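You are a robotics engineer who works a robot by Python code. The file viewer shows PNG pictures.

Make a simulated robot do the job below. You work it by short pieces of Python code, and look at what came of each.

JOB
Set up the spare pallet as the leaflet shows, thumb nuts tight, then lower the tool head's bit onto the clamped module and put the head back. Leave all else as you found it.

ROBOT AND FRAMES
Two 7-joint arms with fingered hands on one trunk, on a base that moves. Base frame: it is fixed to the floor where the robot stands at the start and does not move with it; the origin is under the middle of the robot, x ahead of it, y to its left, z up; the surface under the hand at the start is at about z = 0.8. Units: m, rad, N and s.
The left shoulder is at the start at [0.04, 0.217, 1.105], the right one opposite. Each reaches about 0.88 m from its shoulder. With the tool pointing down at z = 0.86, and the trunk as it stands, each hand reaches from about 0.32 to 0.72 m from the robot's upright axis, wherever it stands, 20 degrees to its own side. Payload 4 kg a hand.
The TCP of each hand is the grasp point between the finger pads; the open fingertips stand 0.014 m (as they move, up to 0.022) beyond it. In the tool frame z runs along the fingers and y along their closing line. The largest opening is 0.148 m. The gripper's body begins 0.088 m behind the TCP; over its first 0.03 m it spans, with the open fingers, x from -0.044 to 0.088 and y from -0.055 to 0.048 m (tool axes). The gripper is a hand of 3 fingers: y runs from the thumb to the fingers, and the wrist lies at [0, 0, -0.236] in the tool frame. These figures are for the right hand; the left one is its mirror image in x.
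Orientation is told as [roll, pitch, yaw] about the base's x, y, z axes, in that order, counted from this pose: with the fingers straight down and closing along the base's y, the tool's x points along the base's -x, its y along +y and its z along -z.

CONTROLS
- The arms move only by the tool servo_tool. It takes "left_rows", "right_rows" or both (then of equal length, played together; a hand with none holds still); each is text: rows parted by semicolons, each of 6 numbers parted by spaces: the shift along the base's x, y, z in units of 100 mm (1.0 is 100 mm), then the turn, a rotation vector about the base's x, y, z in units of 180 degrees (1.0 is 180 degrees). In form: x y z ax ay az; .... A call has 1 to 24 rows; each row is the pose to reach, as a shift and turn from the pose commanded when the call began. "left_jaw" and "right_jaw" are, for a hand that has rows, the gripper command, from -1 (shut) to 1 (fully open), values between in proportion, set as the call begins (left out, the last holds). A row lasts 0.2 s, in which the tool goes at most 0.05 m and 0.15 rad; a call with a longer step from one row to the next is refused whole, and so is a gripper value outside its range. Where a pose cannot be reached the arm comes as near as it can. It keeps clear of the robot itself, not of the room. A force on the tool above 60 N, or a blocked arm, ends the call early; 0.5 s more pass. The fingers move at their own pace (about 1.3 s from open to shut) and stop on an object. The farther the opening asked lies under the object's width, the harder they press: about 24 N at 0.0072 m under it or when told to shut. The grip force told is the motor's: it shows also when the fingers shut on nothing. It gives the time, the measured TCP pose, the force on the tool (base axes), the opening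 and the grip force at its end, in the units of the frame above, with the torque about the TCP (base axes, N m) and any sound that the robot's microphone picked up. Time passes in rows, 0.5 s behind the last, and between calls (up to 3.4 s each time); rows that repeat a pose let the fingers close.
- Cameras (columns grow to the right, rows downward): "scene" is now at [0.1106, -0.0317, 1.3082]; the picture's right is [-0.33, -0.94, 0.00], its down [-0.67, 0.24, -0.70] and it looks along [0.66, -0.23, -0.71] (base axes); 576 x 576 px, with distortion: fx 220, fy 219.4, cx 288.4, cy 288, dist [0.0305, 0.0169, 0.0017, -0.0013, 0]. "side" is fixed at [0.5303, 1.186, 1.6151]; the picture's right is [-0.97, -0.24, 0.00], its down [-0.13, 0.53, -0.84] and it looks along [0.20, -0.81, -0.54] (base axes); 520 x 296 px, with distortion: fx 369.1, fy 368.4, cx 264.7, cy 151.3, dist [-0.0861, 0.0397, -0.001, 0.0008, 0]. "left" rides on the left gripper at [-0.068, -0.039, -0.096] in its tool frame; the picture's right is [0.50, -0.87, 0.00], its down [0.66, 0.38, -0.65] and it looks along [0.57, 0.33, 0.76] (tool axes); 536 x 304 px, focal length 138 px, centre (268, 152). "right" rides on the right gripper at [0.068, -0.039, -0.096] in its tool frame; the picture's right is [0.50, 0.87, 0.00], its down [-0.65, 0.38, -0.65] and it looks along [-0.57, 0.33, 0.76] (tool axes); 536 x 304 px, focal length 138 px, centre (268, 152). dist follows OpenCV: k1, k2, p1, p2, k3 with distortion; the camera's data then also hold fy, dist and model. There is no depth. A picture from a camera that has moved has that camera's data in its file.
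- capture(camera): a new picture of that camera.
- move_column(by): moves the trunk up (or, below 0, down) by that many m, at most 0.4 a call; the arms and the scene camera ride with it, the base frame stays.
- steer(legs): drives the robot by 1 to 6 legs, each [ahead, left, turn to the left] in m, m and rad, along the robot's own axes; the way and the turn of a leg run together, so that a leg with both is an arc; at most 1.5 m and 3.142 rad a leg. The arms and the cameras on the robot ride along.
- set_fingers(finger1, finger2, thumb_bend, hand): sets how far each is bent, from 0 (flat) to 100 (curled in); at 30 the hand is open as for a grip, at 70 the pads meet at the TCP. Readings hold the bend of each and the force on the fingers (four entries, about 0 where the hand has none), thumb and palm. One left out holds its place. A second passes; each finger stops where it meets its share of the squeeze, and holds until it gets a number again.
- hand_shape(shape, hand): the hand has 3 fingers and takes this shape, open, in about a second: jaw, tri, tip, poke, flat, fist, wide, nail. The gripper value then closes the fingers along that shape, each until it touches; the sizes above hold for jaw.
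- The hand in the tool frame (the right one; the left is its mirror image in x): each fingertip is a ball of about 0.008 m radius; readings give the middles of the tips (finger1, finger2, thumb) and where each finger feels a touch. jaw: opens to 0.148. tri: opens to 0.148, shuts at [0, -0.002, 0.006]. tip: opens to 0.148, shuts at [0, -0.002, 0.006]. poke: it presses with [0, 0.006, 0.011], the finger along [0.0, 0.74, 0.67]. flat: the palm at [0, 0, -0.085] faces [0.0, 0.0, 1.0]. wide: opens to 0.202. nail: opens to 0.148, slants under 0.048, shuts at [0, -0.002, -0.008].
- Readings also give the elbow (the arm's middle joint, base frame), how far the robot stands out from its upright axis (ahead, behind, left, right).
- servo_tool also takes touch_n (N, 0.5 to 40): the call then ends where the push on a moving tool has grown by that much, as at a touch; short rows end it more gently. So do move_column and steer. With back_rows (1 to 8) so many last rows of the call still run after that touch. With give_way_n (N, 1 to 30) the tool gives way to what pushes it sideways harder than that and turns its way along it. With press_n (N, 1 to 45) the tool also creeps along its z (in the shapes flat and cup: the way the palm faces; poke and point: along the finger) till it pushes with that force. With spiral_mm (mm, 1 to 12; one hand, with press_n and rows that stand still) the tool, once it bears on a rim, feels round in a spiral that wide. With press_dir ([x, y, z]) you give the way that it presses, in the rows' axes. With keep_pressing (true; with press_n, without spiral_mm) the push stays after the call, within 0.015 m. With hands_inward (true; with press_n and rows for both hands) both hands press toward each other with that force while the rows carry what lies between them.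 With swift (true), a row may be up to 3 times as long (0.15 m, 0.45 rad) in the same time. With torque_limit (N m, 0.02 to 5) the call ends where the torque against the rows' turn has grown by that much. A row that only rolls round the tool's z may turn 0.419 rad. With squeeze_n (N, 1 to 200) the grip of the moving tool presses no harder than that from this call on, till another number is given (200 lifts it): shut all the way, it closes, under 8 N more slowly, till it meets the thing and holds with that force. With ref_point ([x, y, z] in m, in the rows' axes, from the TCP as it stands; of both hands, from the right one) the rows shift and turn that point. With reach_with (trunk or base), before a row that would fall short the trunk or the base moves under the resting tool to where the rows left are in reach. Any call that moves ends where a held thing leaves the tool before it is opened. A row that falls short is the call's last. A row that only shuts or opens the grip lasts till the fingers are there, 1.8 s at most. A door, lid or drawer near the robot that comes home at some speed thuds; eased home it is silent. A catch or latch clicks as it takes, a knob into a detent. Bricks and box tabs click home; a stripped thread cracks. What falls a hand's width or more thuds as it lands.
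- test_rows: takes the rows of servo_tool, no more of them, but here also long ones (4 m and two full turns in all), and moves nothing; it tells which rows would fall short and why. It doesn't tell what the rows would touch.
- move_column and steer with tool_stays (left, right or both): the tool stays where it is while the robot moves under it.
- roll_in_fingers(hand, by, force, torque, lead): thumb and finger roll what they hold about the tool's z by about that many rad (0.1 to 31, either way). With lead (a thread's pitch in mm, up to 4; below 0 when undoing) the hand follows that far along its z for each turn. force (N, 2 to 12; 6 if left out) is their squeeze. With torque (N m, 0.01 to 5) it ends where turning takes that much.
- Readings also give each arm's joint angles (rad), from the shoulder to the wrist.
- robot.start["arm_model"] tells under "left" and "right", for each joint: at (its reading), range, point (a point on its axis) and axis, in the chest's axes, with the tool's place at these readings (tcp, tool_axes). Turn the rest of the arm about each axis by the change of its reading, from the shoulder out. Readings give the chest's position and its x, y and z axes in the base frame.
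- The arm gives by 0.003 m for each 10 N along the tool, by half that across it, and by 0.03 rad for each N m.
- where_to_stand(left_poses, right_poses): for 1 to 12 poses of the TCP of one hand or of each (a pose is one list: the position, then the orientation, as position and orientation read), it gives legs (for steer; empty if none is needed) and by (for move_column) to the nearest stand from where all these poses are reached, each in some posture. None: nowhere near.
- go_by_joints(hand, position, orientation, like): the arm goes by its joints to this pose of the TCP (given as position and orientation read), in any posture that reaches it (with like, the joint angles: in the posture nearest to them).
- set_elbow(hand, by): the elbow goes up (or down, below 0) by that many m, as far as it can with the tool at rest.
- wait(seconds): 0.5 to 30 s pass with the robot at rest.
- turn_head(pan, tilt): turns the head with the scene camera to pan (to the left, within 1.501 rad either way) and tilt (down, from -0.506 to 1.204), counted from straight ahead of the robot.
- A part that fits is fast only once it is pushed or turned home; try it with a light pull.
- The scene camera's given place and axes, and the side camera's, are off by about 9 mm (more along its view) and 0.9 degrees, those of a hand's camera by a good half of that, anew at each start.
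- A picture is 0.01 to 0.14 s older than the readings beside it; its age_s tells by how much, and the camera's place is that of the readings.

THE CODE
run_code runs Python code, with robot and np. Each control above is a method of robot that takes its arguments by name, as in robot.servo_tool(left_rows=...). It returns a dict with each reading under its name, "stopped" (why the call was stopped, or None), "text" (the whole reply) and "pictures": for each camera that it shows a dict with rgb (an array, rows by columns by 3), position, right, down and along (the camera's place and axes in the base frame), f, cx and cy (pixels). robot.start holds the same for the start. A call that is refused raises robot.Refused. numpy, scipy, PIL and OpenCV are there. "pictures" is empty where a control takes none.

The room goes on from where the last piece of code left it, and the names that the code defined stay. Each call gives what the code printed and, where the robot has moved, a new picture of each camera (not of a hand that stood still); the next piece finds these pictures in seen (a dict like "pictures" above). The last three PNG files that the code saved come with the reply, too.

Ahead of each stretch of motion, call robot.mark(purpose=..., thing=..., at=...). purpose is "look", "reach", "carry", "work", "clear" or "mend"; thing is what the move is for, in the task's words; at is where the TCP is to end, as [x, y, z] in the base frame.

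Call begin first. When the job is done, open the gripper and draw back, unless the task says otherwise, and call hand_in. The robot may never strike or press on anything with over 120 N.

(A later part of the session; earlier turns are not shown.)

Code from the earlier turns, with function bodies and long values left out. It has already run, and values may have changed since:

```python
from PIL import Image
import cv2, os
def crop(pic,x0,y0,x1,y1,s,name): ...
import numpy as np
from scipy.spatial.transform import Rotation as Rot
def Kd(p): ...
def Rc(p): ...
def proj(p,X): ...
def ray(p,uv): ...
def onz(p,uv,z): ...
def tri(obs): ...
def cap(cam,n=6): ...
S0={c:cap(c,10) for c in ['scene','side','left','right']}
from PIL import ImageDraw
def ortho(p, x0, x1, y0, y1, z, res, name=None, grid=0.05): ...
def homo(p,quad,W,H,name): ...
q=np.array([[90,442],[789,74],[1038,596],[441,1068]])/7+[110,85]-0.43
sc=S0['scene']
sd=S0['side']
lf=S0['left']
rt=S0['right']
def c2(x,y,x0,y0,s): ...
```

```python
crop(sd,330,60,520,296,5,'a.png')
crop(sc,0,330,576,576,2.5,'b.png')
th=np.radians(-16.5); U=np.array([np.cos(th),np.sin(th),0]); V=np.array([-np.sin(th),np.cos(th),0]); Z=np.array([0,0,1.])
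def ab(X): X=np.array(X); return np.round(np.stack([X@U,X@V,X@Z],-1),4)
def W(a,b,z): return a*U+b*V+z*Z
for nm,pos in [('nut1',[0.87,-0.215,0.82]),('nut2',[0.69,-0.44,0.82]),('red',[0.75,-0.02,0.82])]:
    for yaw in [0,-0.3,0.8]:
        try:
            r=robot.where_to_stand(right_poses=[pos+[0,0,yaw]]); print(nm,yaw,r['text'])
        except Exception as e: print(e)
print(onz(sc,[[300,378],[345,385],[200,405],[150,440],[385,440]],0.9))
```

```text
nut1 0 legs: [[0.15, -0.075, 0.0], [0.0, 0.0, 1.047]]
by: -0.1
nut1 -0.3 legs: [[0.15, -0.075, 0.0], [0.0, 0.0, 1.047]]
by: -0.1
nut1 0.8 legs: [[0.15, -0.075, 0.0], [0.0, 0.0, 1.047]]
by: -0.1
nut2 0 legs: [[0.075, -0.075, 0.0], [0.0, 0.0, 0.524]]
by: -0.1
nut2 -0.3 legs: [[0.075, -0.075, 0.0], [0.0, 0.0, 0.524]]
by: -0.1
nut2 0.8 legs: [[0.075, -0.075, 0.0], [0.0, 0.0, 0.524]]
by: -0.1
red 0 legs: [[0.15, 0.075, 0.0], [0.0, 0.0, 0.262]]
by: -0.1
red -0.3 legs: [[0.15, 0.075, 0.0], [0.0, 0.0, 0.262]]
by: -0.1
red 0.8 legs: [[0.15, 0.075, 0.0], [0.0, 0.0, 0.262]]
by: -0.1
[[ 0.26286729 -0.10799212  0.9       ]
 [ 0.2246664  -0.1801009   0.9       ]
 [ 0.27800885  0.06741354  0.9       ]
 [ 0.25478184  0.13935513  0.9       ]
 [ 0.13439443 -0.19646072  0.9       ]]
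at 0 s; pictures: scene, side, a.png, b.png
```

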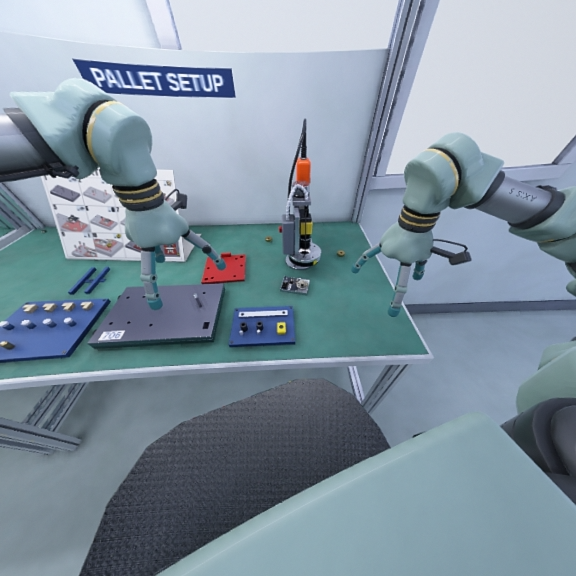

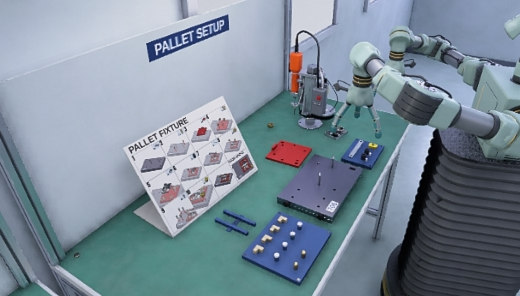

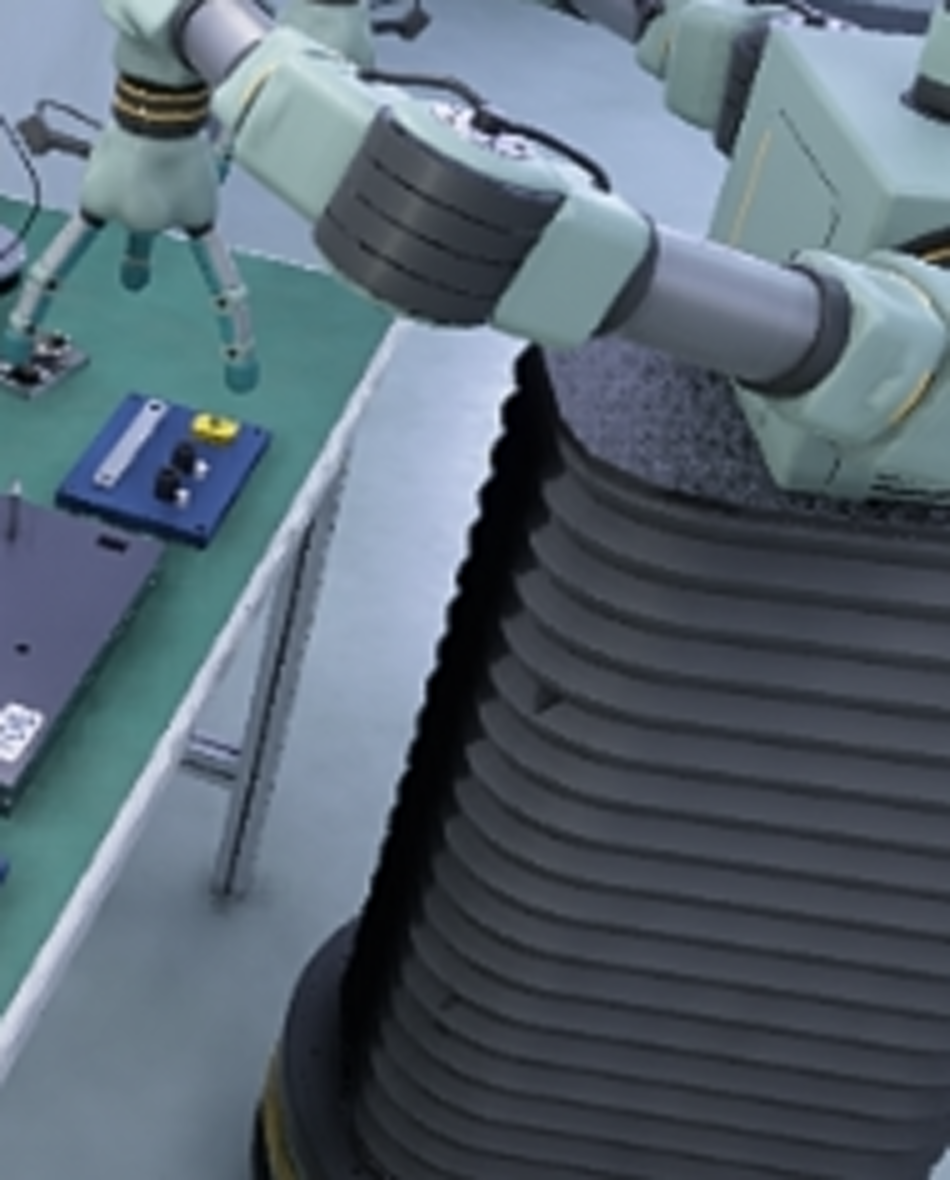

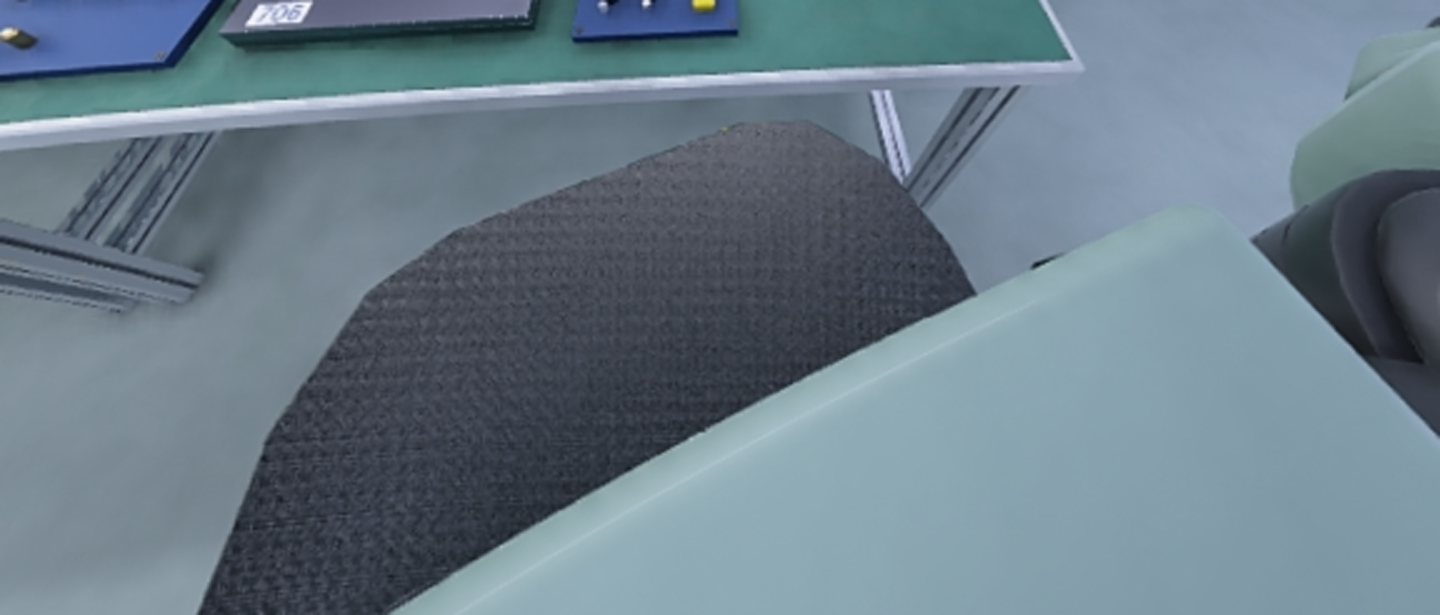

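```python
for z in [0.9,0.95,0.98,1.0]:
    print(z,np.round(onz(sd,[c2(x,y,330,60,5) for x,y in [(535,350),(560,430),(640,485),(760,510),(900,530)]],z)[:,:2],3).tolist())
    print('  ',np.round(onz(sc,[c2(x,y,0,330,2.5) for x,y in [(200,610),(265,440),(365,295),(455,232),(740,125),(810,122),(885,165),(975,292)]],z)[:,:2],3).tolist())
# arm model
AM=robot.start['arm_model']
def fk(hand,q,full=False):
    m=AM[hand]; T=np.eye(4); pts=[]
    for i in range(7):
        ax=np.array(m['axis'][i]); ax=ax/np.linalg.norm(ax); p=np.array(m['point'][i])
        pts.append((T@np.r_[p,1])[:3])
        R=Rot.from_rotvec(ax*(q[i]-m['at'][i])).as_matrix(); A=np.eye(4); A[:3,:3]=R; A[:3,3]=p-R@p; T=T@A
    pos=(T@np.r_[m['tcp'],1])[:3]; R=T[:3,:3]@np.array(m['tool_axes']).T
    return (pos,R,np.array(pts)) if full else (pos,R)
for h in ['left','right']:
    pos,R,pts=fk(h,robot.start[h+'_joint angles'],True); print(pos,np.linalg.norm(np.diff(pts,axis=0),axis=1), np.linalg.norm(pts[3]-pts[1]),np.linalg.norm(pts[5]-pts[3]))
```

```text
0.9 [[0.173, -0.21], [0.171, -0.086], [0.125, -0.021], [0.047, -0.007], [-0.045, -0.005]]
   [[0.157, 0.19], [0.202, 0.181], [0.247, 0.144], [0.262, 0.096], [0.263, -0.099], [0.248, -0.149], [0.204, -0.185], [0.126, -0.198]]
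0.95 [[0.198, -0.113], [0.196, 0.003], [0.154, 0.064], [0.081, 0.076], [-0.005, 0.079]]
   [[0.151, 0.163], [0.191, 0.155], [0.23, 0.122], [0.243, 0.08], [0.244, -0.091], [0.231, -0.135], [0.192, -0.166], [0.124, -0.178]]
0.98 [[0.213, -0.054], [0.211, 0.057], [0.171, 0.114], [0.101, 0.126], [0.019, 0.128]]
   [[0.148, 0.147], [0.184, 0.139], [0.22, 0.11], [0.232, 0.071], [0.233, -0.086], [0.221, -0.126], [0.186, -0.155], [0.123, -0.165]]
1.0 [[0.223, -0.015], [0.221, 0.092], [0.182, 0.148], [0.115, 0.159], [0.035, 0.162]]
   [[0.145, 0.136], [0.179, 0.129], [0.214, 0.101], [0.225, 0.064], [0.225, -0.083], [0.214, -0.12], [0.181, -0.148], [0.122, -0.157]]
[ 0.49624554  0.07499173 -0.0926581 ] [0.07010007 0.10958234 0.25740237 0.09382159 0.18894661 0.05500155] 0.3664530690303472 0.27942764759300015
[ 0.36365154 -0.363873   -0.14449024] [0.07010007 0.10957244 0.2574685  0.09388594 0.18888857 0.05500155] 0.366518907799192 0.27946791779388436
at 0 s; pictures: none, as the robot has not moved
```

```python
LAST={}
def upd(r):
    global LAST
    LAST={k:v for k,v in r.items() if k!='pictures'}; return r
def brief(r,hand=None):
    for h in ([hand] if hand else ['left','right']):
        print(h,'abz',ab(r[h+'_position']),'ori',r[h+'_orientation'],'F',r[h+'_force'],'M',r[h+'_moment'],'w',r[h+'_gripper_width'],'g',r[h+'_grip_force'],'q',r[h+'_joint angles'])
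    print('stopped:',r['stopped'],'| t',r['clock'])
tgt=W(0.07,0.33,0)[:2]; dth=th
d=Rot.from_euler('z',-dth/2).apply(np.r_[tgt,0])[:2]/np.sinc(dth/2/np.pi)
print(tgt,d)
robot.mark(purpose='reach',thing='spare pallet',at=[0.66,0.22,1.007])
r=upd(robot.steer(legs=[[float(d[0]),float(d[1]),float(dth)]]))
print(r['text'])
```

```text
[0.16084245 0.29652944] [0.11703215 0.31763693]
clock: 2.7
left_position: [0.6664, 0.2242, 1.0073]
left_orientation: [0.001, 0.002, -0.283]
left_force: [-0.1, 0.2, 0.1]
left_moment: [0.01, 0.02, 0.01]
left_gripper_width: 0.1479
left_grip_force: 0.0
left_shape: jaw
left_bend: [30.0, 30.0, 30.0]
left_finger forces: [0.0, 0.0, 0.0, 0.0, 0.1, 0.0]
left_fingertips: [[-0.071, 0.0406, 0.0064], [0.0711, 0.0404, 0.0057], [-0.0001, -0.0822, 0.006]]
left_joint angles: [1.927, 0.37, -1.663, 1.564, -1.888, 1.97, -1.03]
left_elbow: [0.6052, 0.4992, 1.2258]
right_position: [0.4139, -0.1593, 0.9547]
right_orientation: [0.003, 0.005, -0.285]
right_force: [0.2, 0.7, 0.8]
right_moment: [0.02, 0.0, -0.04]
right_gripper_width: 0.1478
right_grip_force: 0.1
right_shape: jaw
right_bend: [30.0, 30.0, 30.0]
right_finger forces: [0.0, 0.0, 0.0, 0.0, 0.0, 0.0]
right_fingertips: [[0.0713, 0.0411, 0.0068], [-0.0703, 0.041, 0.006], [0.0001, -0.0823, 0.0058]]
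right_joint angles: [1.487, 1.251, -1.147, 2.138, -2.307, 2.389, 1.576]
right_elbow: [0.1789, -0.2868, 1.1072]
trunk travel left (down, up): [-0.275, 0.231]
robot x, y, heading: [0.1613, 0.297, -0.288]
stands out: [0.601, 0.276, 0.386, 0.628]
chest position: [0.1656, 0.2936, 1.1048]
chest axes: [[0.9592, -0.2828, -0.0045], [0.2828, 0.9592, 0.0007], [0.0042, -0.0019, 1.0]]
head pan, tilt: [-0.337, 0.787]
at 3 s; pictures: scene, right, left, side
```

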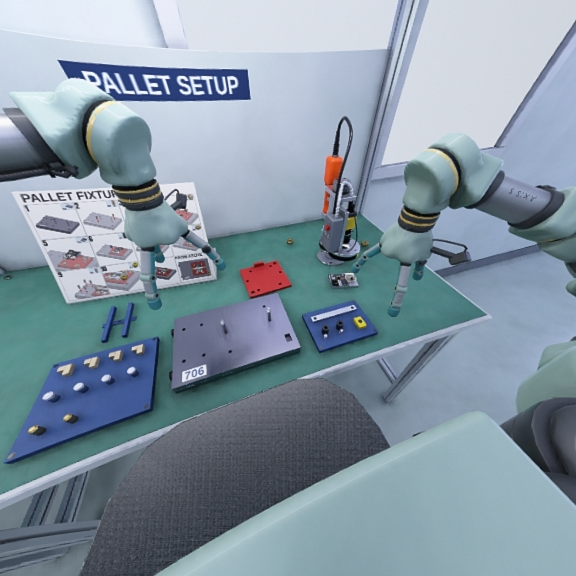

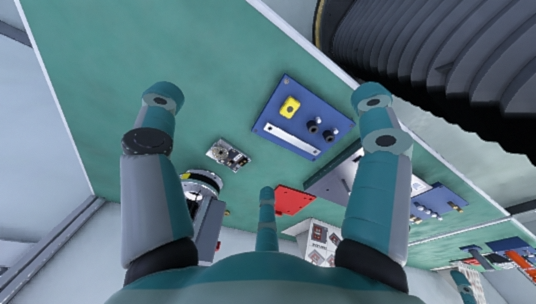

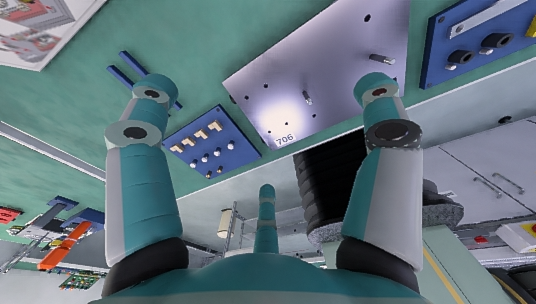

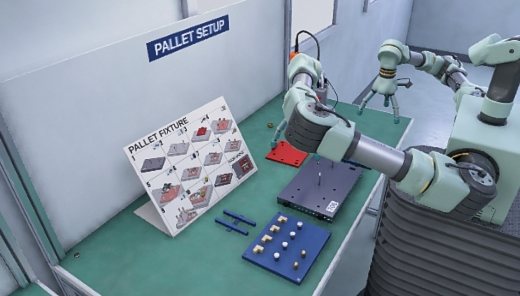

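```python
from scipy.optimize import least_squares
from scipy.spatial.transform import Slerp
R0=np.diag([-1.,1,-1])
def Rori(o): return Rot.from_euler('xyz',o).as_matrix()@R0
def oriR(R): return Rot.from_matrix(R@R0).as_euler('xyz')
def pose(h,r=None):
    r=r or LAST; return np.array(r[h+'_position'],float),Rori(r[h+'_orientation'])
def Rb(yaw,tilt=0,tdir=0):
    # yaw (deg) relative to bench; tool tip tilted by tilt (deg) toward bench direction tdir (deg; 0=away, 90=left)
    dv=np.cos(np.radians(tdir))*U+np.sin(np.radians(tdir))*V
    return Rot.from_rotvec(np.cross(-Z,dv)*np.radians(tilt)).as_matrix()@Rot.from_euler('z',th+np.radians(yaw)).as_matrix()@R0
def chest(r=None):
    r=r or LAST; return np.array(r['chest position']),np.array(r['chest axes']).T
def ik(h,p,R,q0=None,ch=None):
    c,C=ch or chest(); q0=np.array(LAST[h+'_joint angles'] if q0 is None else q0); rg=np.array(AM[h]['range'])
    pc=C.T@(p-c); Rc_=C.T@R
    def f(q):
        a,b=fk(h,q); return np.r_[(a-pc)*10,Rot.from_matrix(b@Rc_.T).as_rotvec()*2,(q-q0)*0.01]
    s=least_squares(f,np.clip(q0,rg[:,0]+.02,rg[:,1]-.02),bounds=(rg[:,0]+.01,rg[:,1]-.01))
    return s.x,np.linalg.norm(s.fun[:3])/10,np.linalg.norm(s.fun[3:6])/2
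CAMT={}
for h in ['left','right']:
    p,R=pose(h,robot.start); pc=robot.start['pictures'][h]
    CAMT[h]=(R.T@(pc['position']-p),Rc(pc)@R); print(h,CAMT[h])
def vcam(h,p,R):
    t,M=CAMT[h]; A=M@R.T
    return dict(position=p+R@t,right=A[0],down=A[1],along=A[2],f=138.3,cx=268.,cy=152.)
S1={c:cap(c,8) for c in ['scene','side','left','right']}; S1r=dict(LAST)
mask=np.full((304,536),255,np.uint8)
for poly in ([(132,85),(150,72),(178,85),(168,150),(188,240),(190,304),(100,304),(105,128),(122,118)],[(404,85),(386,72),(354,85),(360,150),(340,240),(340,304),(430,304),(424,128),(410,118)],[(258,185),(276,185),(280,304),(254,304)],[(100,304),(180,268),(268,250),(356,268),(430,304)]):
    cv2.fillPoly(mask,[np.int32(poly)],0)
LBL=np.array([0.988,0.497,0.803]); LBR=np.array([0.826,0.110,0.806]); LUP=np.array([0.473,-0.174,0.864]); LEX=(LBR-LBL)/np.linalg.norm(LBR-LBL); LUP-=LEX*(LUP@LEX); LUP/=np.linalg.norm(LUP); LN=np.cross(LEX,LUP)
print(LN)
def resmap(p,R):
    c=vcam('left',p,R); s,t=np.meshgrid(np.arange(0,0.42,0.002),np.arange(0.297,0,-0.002)); X=LBL+s.reshape(-1,1)*LEX+t.reshape(-1,1)*LUP
    uv=proj(c,X); du=np.linalg.norm(proj(c,X+0.001*LEX)-uv,axis=1); dv=np.linalg.norm(proj(c,X+0.001*LUP)-uv,axis=1)
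    ok=(uv[:,0]>0)&(uv[:,0]<535)&(uv[:,1]>0)&(uv[:,1]<303)&((X-c['position'])@c['along']>0)
    ok[ok]=mask[uv[ok,1].astype(int),uv[ok,0].astype(int)]>0
    return (np.minimum(du,dv)*ok).reshape(s.shape)
def viewpose(s,t,dist,yaw,tilt,tdir=-6):
    R=Rb(yaw,tilt,tdir); c=LBL+s*LEX+t*LUP+dist*LN; return c-R@CAMT['left'][0],R
outs=[]
for args in [(0.33,0.2,0.17,20,80),(0.33,0.17,0.17,20,70),(0.33,0.22,0.17,20,90),(0.13,0.2,0.17,20,80),(0.13,0.24,0.17,20,80),(0.13,0.16,0.17,20,70)]:
    p,R=viewpose(*args); m=resmap(p,R); q,e,er=ik('left',p,R)
    tips=p+np.array(LAST['left_fingertips'])@R.T
    print(args,ab(p),np.round(q,2),round(e,4),round(er,3),'tip dist',np.round((tips-LBL)@LN,3),'tip z',np.round(tips[:,2],3))
    outs.append(cv2.applyColorMap(np.uint8(np.clip(m/1.5,0,1)*255),cv2.COLORMAP_JET)[...,::-1])
Image.fromarray(cv2.resize(np.vstack([np.hstack(outs[:3]),np.hstack(outs[3:])]),None,fx=2,fy=2)).save('a.png')
```

```text
left (array([-0.06887103, -0.03897402, -0.09507695]), array([[ 0.50002525, -0.86600962,  0.00144295],
       [ 0.65632464,  0.37786715, -0.65303475],
       [ 0.56498914,  0.32748091,  0.75732657]]))
right (array([ 0.06807033, -0.03996432, -0.09506405]), array([[ 4.99213946e-01,  8.66478708e-01, -2.90382195e-04],
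       [-6.55026664e-01,  3.77168322e-01, -6.54739739e-01],
       [-5.67208521e-01,  3.27045417e-01,  7.55854344e-01]]))
[-0.79562648  0.33695549  0.50342775]
(0.33, 0.2, 0.17, 20, 80) [0.8047 0.4324 0.9694] [ 2.05  0.11 -2.56  1.56 -2.85  0.96  0.88] 0.0167 0.249 tip dist [0.064 0.02  0.06 ] tip z [1.014 0.888 1.004]
(0.33, 0.17, 0.17, 20, 70) [0.7722 0.4357 0.9311] [ 2.05  0.15 -2.56  1.68 -2.85  0.95  0.87] 0.0116 0.176 tip dist [0.065 0.042 0.062] tip z [0.972 0.852 0.963]
(0.33, 0.22, 0.17, 20, 90) [0.8298 0.4298 1.002 ] [ 0.7  -0.39  0.33  1.47 -2.85  0.65 -2.17] 0.0107 0.152 tip dist [0.066 0.002 0.061] tip z [1.048 0.92  1.038]
(0.13, 0.2, 0.17, 20, 80) [0.8263 0.6312 0.968 ] [ 0.74  0.5  -0.28  1.51 -2.85  0.83 -1.2 ] 0.0031 0.047 tip dist [0.064 0.02  0.06 ] tip z [1.012 0.887 1.003]
(0.13, 0.24, 0.17, 20, 80) [0.8464 0.6293 1.0026] [ 0.92  0.6  -0.53  1.45 -2.85  0.8  -0.96] 0.0025 0.037 tip dist [0.064 0.02  0.06 ] tip z [1.047 0.921 1.037]
(0.13, 0.16, 0.17, 20, 70) [0.7888 0.635  0.921 ] [ 0.83  0.77 -0.69  1.63 -2.85  0.89 -0.78] 0.0032 0.049 tip dist [0.065 0.042 0.062] tip z [0.962 0.842 0.953]
at 3 s; pictures: a.png
```

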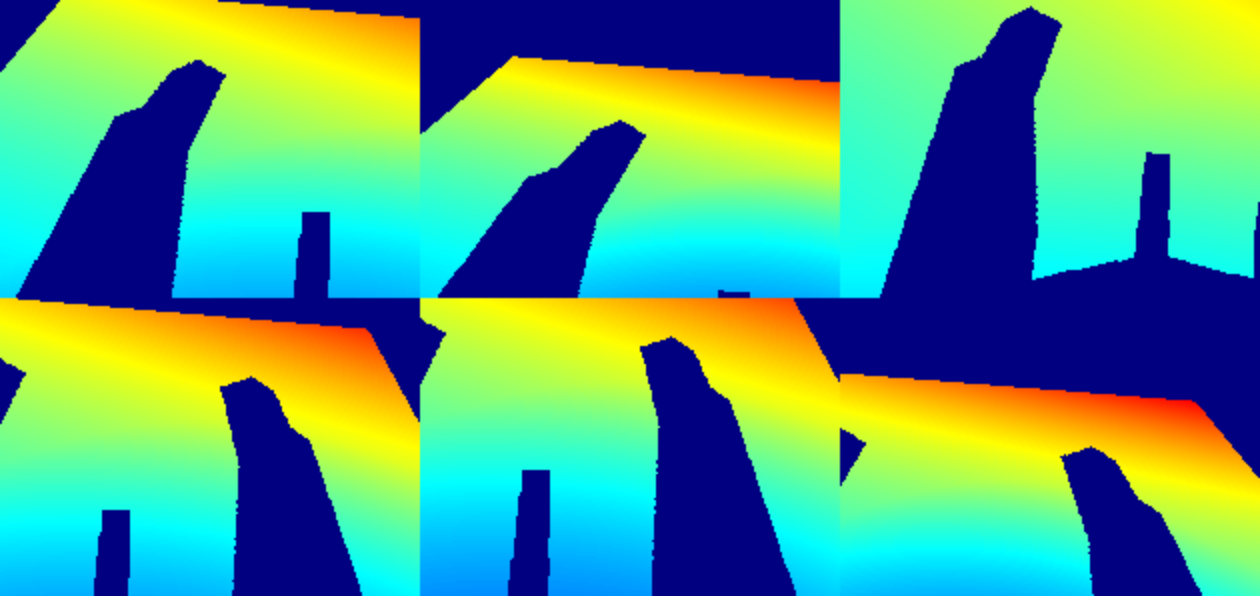

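```python
ss,tt=np.meshgrid(np.arange(0.015,0.41,0.012),np.arange(0.262,0.008,-0.012)); XL=LBL+ss.reshape(-1,1)*LEX+tt.reshape(-1,1)*LUP
HP=np.array([[-0.071,0.041,0.006],[0.071,0.041,0.006],[0,-0.082,0.006],[-0.068,-0.039,-0.096],[-0.09,-0.05,-0.12],[0.05,0.05,-0.09],[-0.05,0.05,-0.09],[0,-0.06,-0.09],[0,0,-0.236]])
def resv(p,R):
    c=vcam('left',p,R); A=np.array([c['right'],c['down'],c['along']])
    def pr(X): Y=(X-c['position'])@A.T; return Y[:,:2]/np.maximum(Y[:,2:],1e-4)*138.3+[268,152]
    uv=pr(XL); a=pr(XL+0.001*LEX)-uv; b=pr(XL+0.001*LUP)-uv
    E=(a*a).sum(1);G=(b*b).sum(1);F=(a*b).sum(1); smin=np.sqrt(np.maximum((E+G)/2-np.sqrt(((E-G)/2)**2+F*F),0))
    ok=(uv[:,0]>4)&(uv[:,0]<531)&(uv[:,1]>4)&(uv[:,1]<300)
    ok[ok]=mask[uv[ok,1].astype(int),uv[ok,0].astype(int)]>0
    return smin*ok
rng=np.random.default_rng(0); C=[]
for i in range(60000):
    yaw=rng.uniform(-110,130); tilt=rng.uniform(0,65); td=rng.uniform(-50,30); R=Rb(yaw,tilt,td)
    p=W(rng.uniform(0.6,0.85),rng.uniform(0.3,0.75),rng.uniform(0.86,1.05))
    P_=p+HP@R.T
    if P_[:,2].min()<0.865 or ((P_-LBL)@LN).min()<0.04: continue
    if np.any((P_@U<0.62)&(P_[:,2]<0.92)): continue
    wr=P_[-1]; sh=chest()[0]+chest()[1]@[0.035,0.218,0]
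    if not 0.3<np.linalg.norm(wr-sh)<0.62: continue
    C.append((p,R,resv(p,R),(yaw,tilt,td)))
print(len(C))
M=np.array([c[2] for c in C])
wt=np.ones(ss.shape); wt[(ss>0.31)&(tt<0.09)]=5; wt[(ss<0.21)&(tt>0.09)&(tt<0.18)]=2; wt[(ss>0.11)&(ss<0.21)&(tt<0.09)]=2; wt[tt>0.18]=0.5; wt=wt.ravel()
def score(m): return (np.minimum(m,1.1)**2*wt).sum(-1)/wt.sum()
best=[int(np.argmax(score(M))),0,0]
for it in range(4):
    for k in [1,2,0]:
        o=np.max(M[[best[j] for j in range(3) if j!=k]],0); best[k]=int(np.argmax(score(np.maximum(M,o))))
outs=[]
for b in best:
    p,R,m,a=C[b]; q,e,er=ik('left',p,R); print(np.round(a),ab(p),np.round(q,2),round(e,4),round(er,3),score(m))
    outs.append(cv2.applyColorMap(np.uint8(np.clip(resmap(p,R)/1.5,0,1)*255),cv2.COLORMAP_JET)[...,::-1])
print(score(np.max(M[best],0)))
Image.fromarray(cv2.resize(np.hstack(outs),None,fx=2,fy=2)).save('a.png')
crop(S1['scene'],10,170,230,310,6,'b.png');
```

```text
26506
[-104.    6.    8.] [0.7339 0.5349 0.8914] [ 1.9   0.37 -2.24  1.19 -1.57  1.28 -2.99] 0.0107 0.111 0.36534899608583865
[-103.   32.  -15.] [0.7797 0.7028 0.9175] [ 1.95  0.75 -2.31  1.29 -1.57  0.73 -2.99] 0.0086 0.099 0.2982358952537173
[-96.  22. -21.] [0.7323 0.4972 0.9058] [ 1.73  0.53 -1.8   1.37 -1.95  1.31 -2.76] 0.0 0.0 0.35863584723261516
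0.7381699640896341
at 3 s; pictures: a.png, b.png
```

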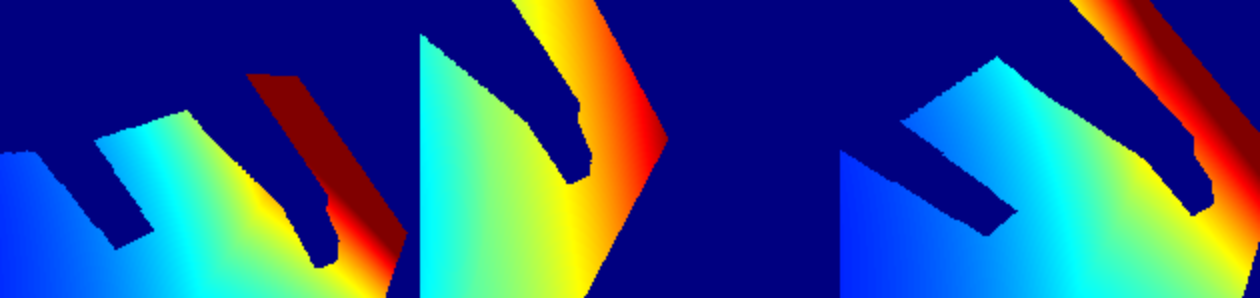

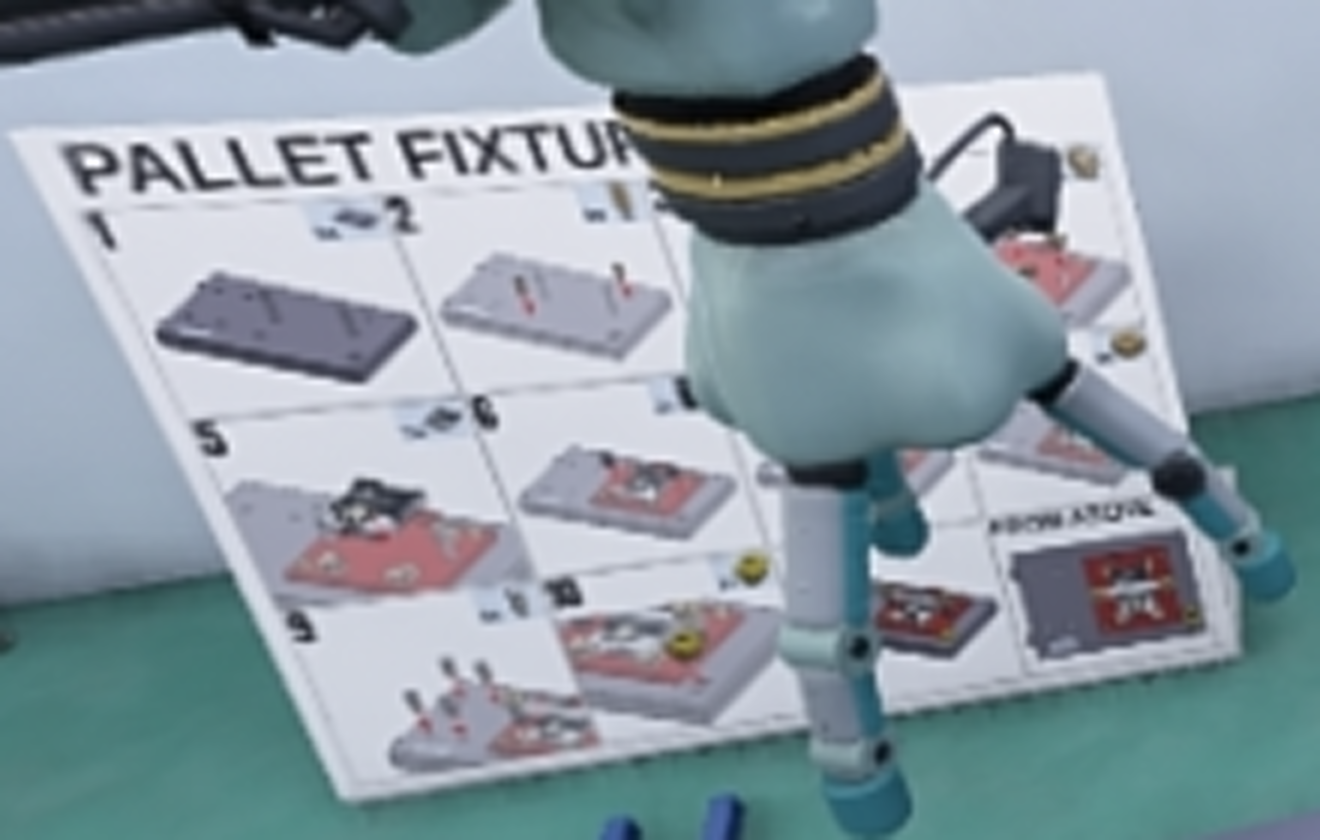

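```python
outs=[];VP=[]
q=None
for b,z,yaw,tl in [(0.44,0.895,-92,12),(0.52,0.895,-92,15),(0.60,0.90,-92,20),(0.69,0.91,-92,25)]:
    a=0.761+(b-0.34)*0.108-0.045+ (z-0.895)*0.6+tl*0.0005
    p=W(a,b,z);R=Rb(yaw,tl,-10); q,e,er=ik('left',p,R,q); P_=p+HP@R.T
    print(ab(p),np.round(q,2),round(e,4),round(er,3),np.round(((P_-LBL)@LN).min(),3),P_[:,2].min().round(3))
    VP.append((p,R)); outs.append(resmap(p,R))
outs.append(np.max(outs,0)); outs.append(outs[-1])
o=[cv2.applyColorMap(np.uint8(np.clip(m/1.5,0,1)*255),cv2.COLORMAP_JET)[...,::-1] for m in outs]
Image.fromarray(cv2.resize(np.vstack([np.hstack(o[:3]),np.hstack(o[3:])]),None,fx=2,fy=2)).save('a.png')

def rows_for(h,wps,vmax=0.04,wmax=0.13,start=None,ease=True,smooth=0.0,minrows=1):
    # wps: list of (p,R); returns list of rows (relative to the measured pose), evenly timed, corners rounded
    p0,Ra=start or pose(h); pts=[(p0,Ra)]+[(np.array(p,float),(Ra if R is None else R)) for p,R in wps]
    Ps=[p0];Rs=[Rot.from_matrix(Ra)]
    cost=[0]
    for (pa,A),(pb,B) in zip(pts[:-1],pts[1:]):
        rv=Rot.from_matrix(B@A.T).as_rotvec(); c=max(np.linalg.norm(pb-pa)/vmax,np.linalg.norm(rv)/wmax,1e-3); n=max(2,int(c*20))
        for k in range(1,n+1):
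            Ps.append(pa+(pb-pa)*k/n); Rs.append(Rot.from_rotvec(rv*k/n)*Rot.from_matrix(A)); cost.append(cost[-1]+c/n)
    Ps=np.array(Ps); cost=np.array(cost); T=cost[-1]
    if smooth>0:
        Q=Ps.copy()
        for i in range(len(Ps)):
            w=min(smooth,cost[i],T-cost[i])
            if w>1e-3:
                tt_=np.linspace(cost[i]-w,cost[i]+w,15); Q[i]=[np.interp(tt_,cost,Ps[:,k]).mean() for k in range(3)]
        Ps=Q
    if ease and T>1.2:
        n=int(np.ceil(T+1)); wv=np.ones(n); wv[0]=.55; wv[-1]=.45
    else:
        n=max(minrows,int(np.ceil(T))); wv=np.ones(n)
    ts=np.cumsum(wv)/wv.sum()*T
    sl=Slerp(cost,Rot.concatenate(Rs)); out=[]
    for t in ts:
        t=min(t,T); out.append((np.array([np.interp(t,cost,Ps[:,k]) for k in range(3)]),sl(t).as_matrix()))
    return out
def fmt(poses,p0,Ra):
    return '; '.join(' '.join('%.5f'%v for v in np.r_[(p-p0)*10,Rot.from_matrix(R@Ra.T).as_rotvec()/np.pi]) for p,R in poses)
def play(h,poses,jaw=None,hold=0,**kw):
    poses=list(poses)+[poses[-1]]*hold; p0,Ra=pose(h); i=0
    while i<len(poses):
        ch=poses[i:i+24]; args={h+'_rows':fmt(ch,p0,Ra)}
        if jaw is not None and i==0: args[h+'_jaw']=float(jaw)
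        r=upd(robot.servo_tool(**args,**kw))
        if r['stopped']: print('STOPPED',r['stopped']); break
        p0,Ra=ch[-1]; i+=24
    return r
def move(h,wps,jaw=None,vmax=0.04,wmax=0.13,smooth=1.0,hold=0,minrows=1,**kw):
    return play(h,rows_for(h,wps,vmax,wmax,smooth=smooth,minrows=minrows),jaw,hold,**kw)
def test(h,wps,**kw):
    ps=rows_for(h,wps,**kw); p0,Ra=pose(h)
    if len(ps)>24: ps=[ps[int(round(i))] for i in np.linspace(0,len(ps)-1,24)]
    r=robot.test_rows(**{h+'_rows':fmt(ps,p0,Ra)}); print(len(ps),r['text']); return r
test('left',[(W(0.66,0.42,0.95),Rb(-70,8,-10))]+VP);
```

```text
[0.7328 0.44   0.895 ] [ 1.72  0.28 -1.83  1.09 -1.91  1.52 -2.82] 0.0 0.0 0.041 0.872
[0.7429 0.52   0.895 ] [ 1.72  0.45 -1.83  1.16 -1.92  1.45 -2.89] 0.0 0.0 0.041 0.868
[0.7571 0.6    0.9   ] [ 1.71  0.61 -1.81  1.17 -1.92  1.36 -2.98] 0.0 0.0 0.042 0.867
[0.7753 0.69   0.91  ] [ 1.89  0.68 -2.21  1.16 -1.57  0.98 -2.99] 0.0056 0.06 0.044 0.87
20 left hand would fall short: row 19, 20 (row 19: joint 7 at its end (1 is at the shoulder); short by 0.038 m and 0.035 rad; another posture of the arm reaches the last pose; with reach_with the robot looks for a place from which the rows are in reach)
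left fingertips at the last pose, as now bent (base frame): [[0.952, 0.363, 0.927], [0.999, 0.496, 0.919], [0.87, 0.464, 0.872]]
at 3 s; pictures: scene, side, a.png
```

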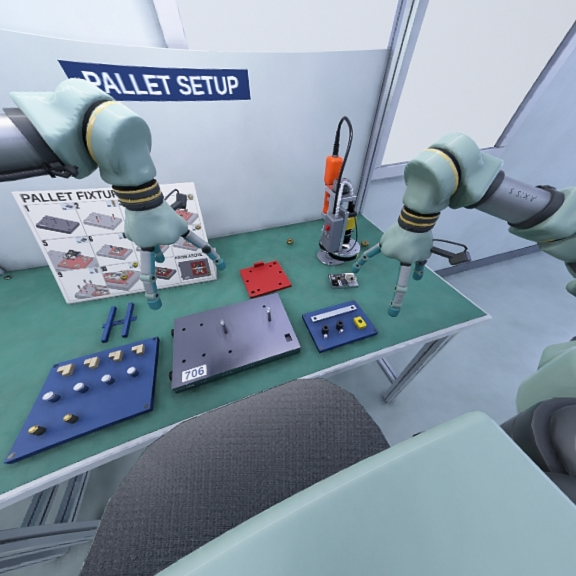

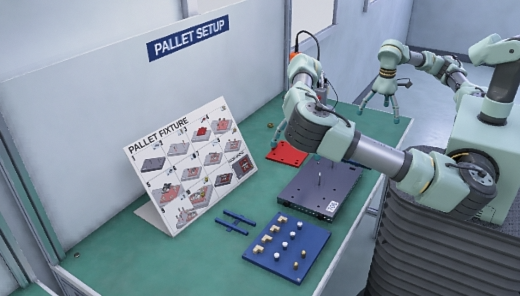

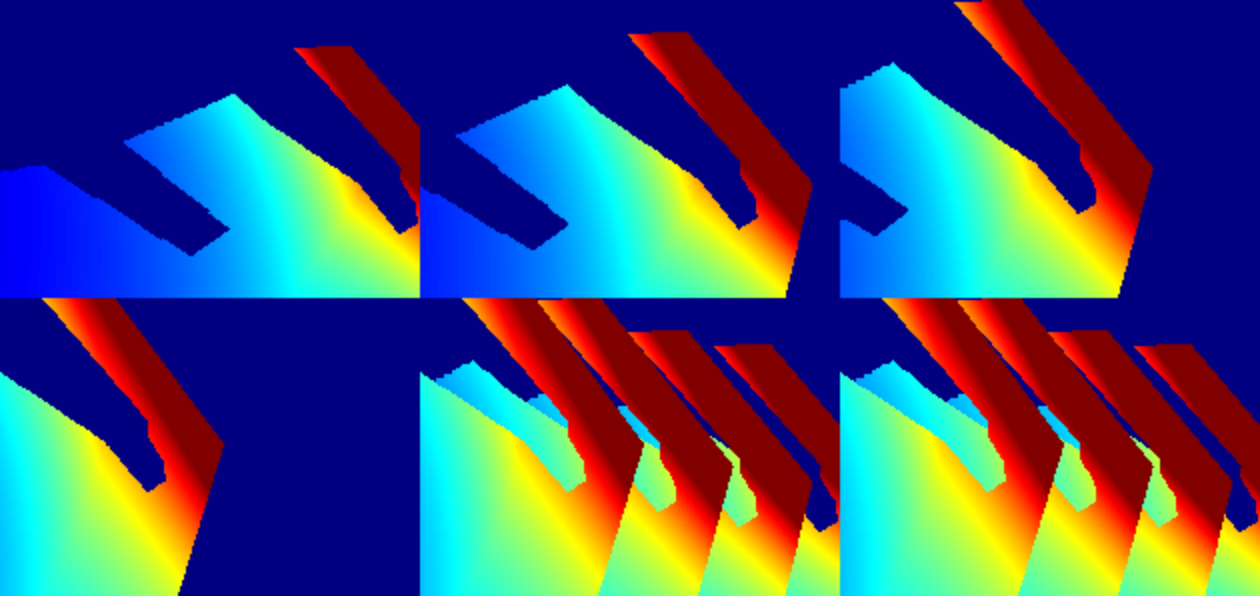

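```python
VIEWS=[]
def look(h,n=6,tag=''):
    p=cap(h,n); p['tcp']=pose(h); p['hand']=h; p['tag']=tag; VIEWS.append(p); return p
for h in ['left','right']:
    p=S0[h]; p['tcp']=pose(h,robot.start); p['hand']=h; p['tag']='start'; VIEWS.append(p)
    p=S1[h]; p['tcp']=pose(h,S1r); p['hand']=h; p['tag']='stand A'; VIEWS.append(p)
def leafrect(p,name,res=0.0003):
    s,t=np.meshgrid(np.arange(-0.01,0.43,res),np.arange(0.30,-0.01,-res)); X=LBL+s.reshape(-1,1)*LEX+t.reshape(-1,1)*LUP
    uv=proj(p,X).astype(np.float32); uv[(X-p['position'])@Rc(p)[2]<0.005]=-10
    im=cv2.remap(p['rgb'],uv[:,0].reshape(s.shape),uv[:,1].reshape(s.shape),cv2.INTER_CUBIC); Image.fromarray(im).save(name); return im
p1=W(0.733,0.49,0.897);R1=Rb(-84,12,-10)
robot.mark(purpose='look',thing='leaflet',at=p1.round(3).tolist())
r=move('left',[(W(0.66,0.45,0.96),Rb(-60,8,-10)),(p1,R1)],smooth=2); brief(r,'left')
L1=look('left',8,'leaf1'); leafrect(L1,'a.png');
```

```text
left abz [0.7323 0.4897 0.8979] ori [0.2, -0.057, -1.76] F [0.6, -0.3, 0.6] M [-0.04, 0.03, 0.0] w 0.1479 g 0.0 q [1.751, 0.398, -1.85, 1.161, -1.887, 1.508, -2.728]
stopped: None | t 6.6
at 7 s; pictures: scene, left, side, a.png
```

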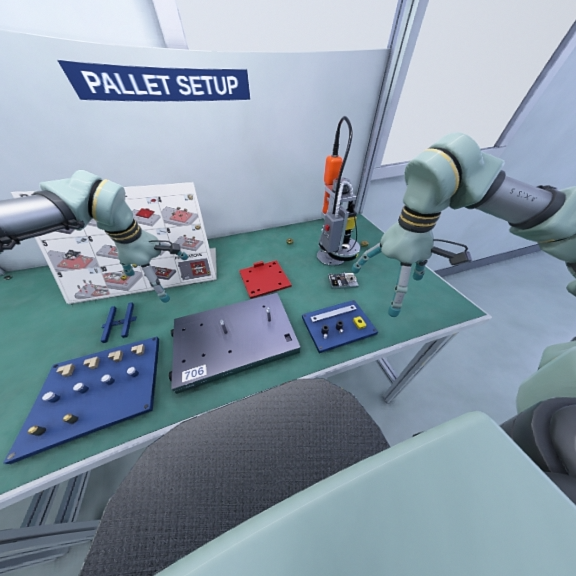

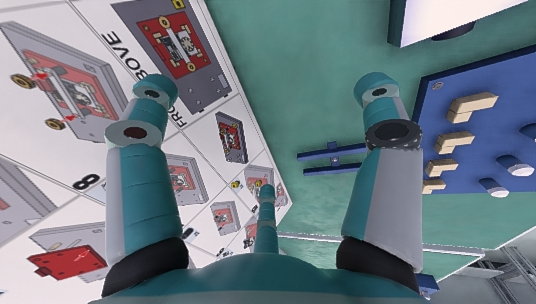

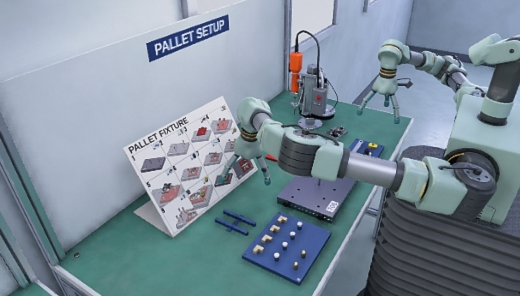

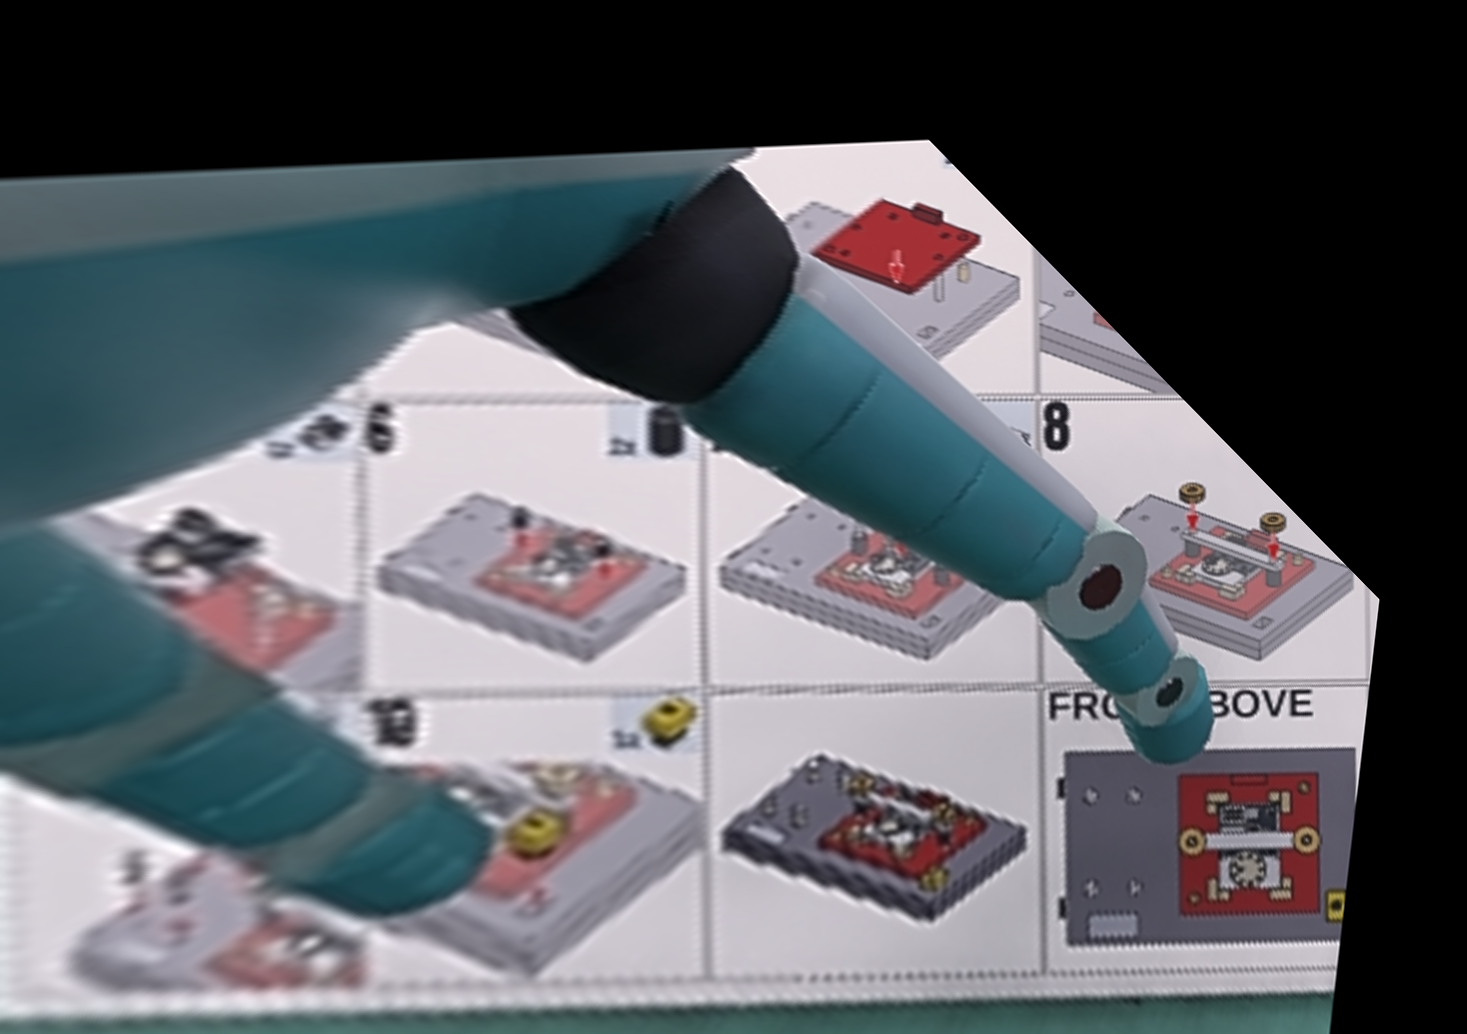

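```python
def leafpanel(p,s0,s1,t0,t1,name,res=0.0001):
    s,t=np.meshgrid(np.arange(s0,s1,res),np.arange(t1,t0,-res)); X=LBL+s.reshape(-1,1)*LEX+t.reshape(-1,1)*LUP
    uv=proj(p,X).astype(np.float32); uv[(X-p['position'])@Rc(p)[2]<0.005]=-10
    im=cv2.remap(p['rgb'],uv[:,0].reshape(s.shape),uv[:,1].reshape(s.shape),cv2.INTER_LANCZOS4); 
    if name: Image.fromarray(im).save(name)
    return im
L1b=cap('left',24); L1['rgb']=L1b['rgb']
leafpanel(L1,0.30,0.405,0.008,0.09,'a.png',0.00008)
a=leafpanel(L1,0.215,0.305,0.19,0.255,None,0.0001); b=leafpanel(L1,0.315,0.405,0.097,0.162,None,0.0001); Image.fromarray(np.vstack([a,b])).save('b.png')
crop(L1,400,0,536,220,6,'c.png');
```

```text
Traceback (most recent call last):
  File "code12", line 10, in <module>
    a=leafpanel(L1,0.215,0.305,0.19,0.255,None,0.0001); b=leafpanel(L1,0.315,0.405,0.097,0.162,None,0.0001); Image.fromarray(np.vstack([a,b])).save('b.png')
                                                                                                                             ~~~~~~~~~^^^^^^^
ValueError: all the input array dimensions except for the concatenation axis must match exactly, but along dimension 1, the array at index 0 has size 900 and the array at index 1 has size 901
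at 7 s; pictures: a.png
```

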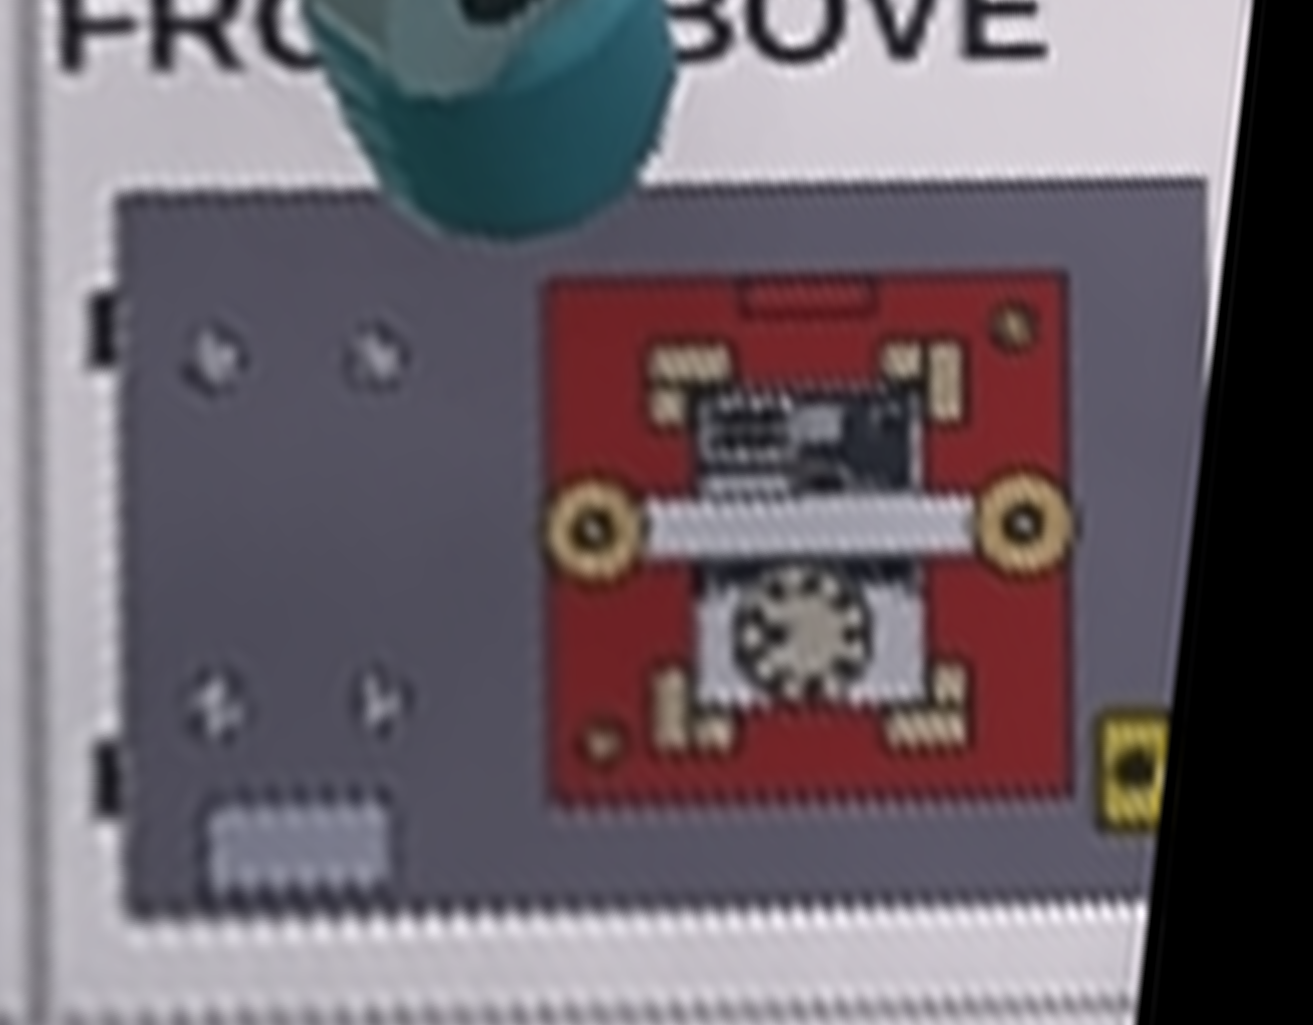

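```python
Image.fromarray(np.vstack([a[:,:900],b[:,:900]])).save('b.png')
crop(L1,400,0,536,220,6,'c.png');
crop(L1,290,130,380,190,10,'a.png');
```

```text
at 7 s; pictures: b.png, c.png, a.png
```

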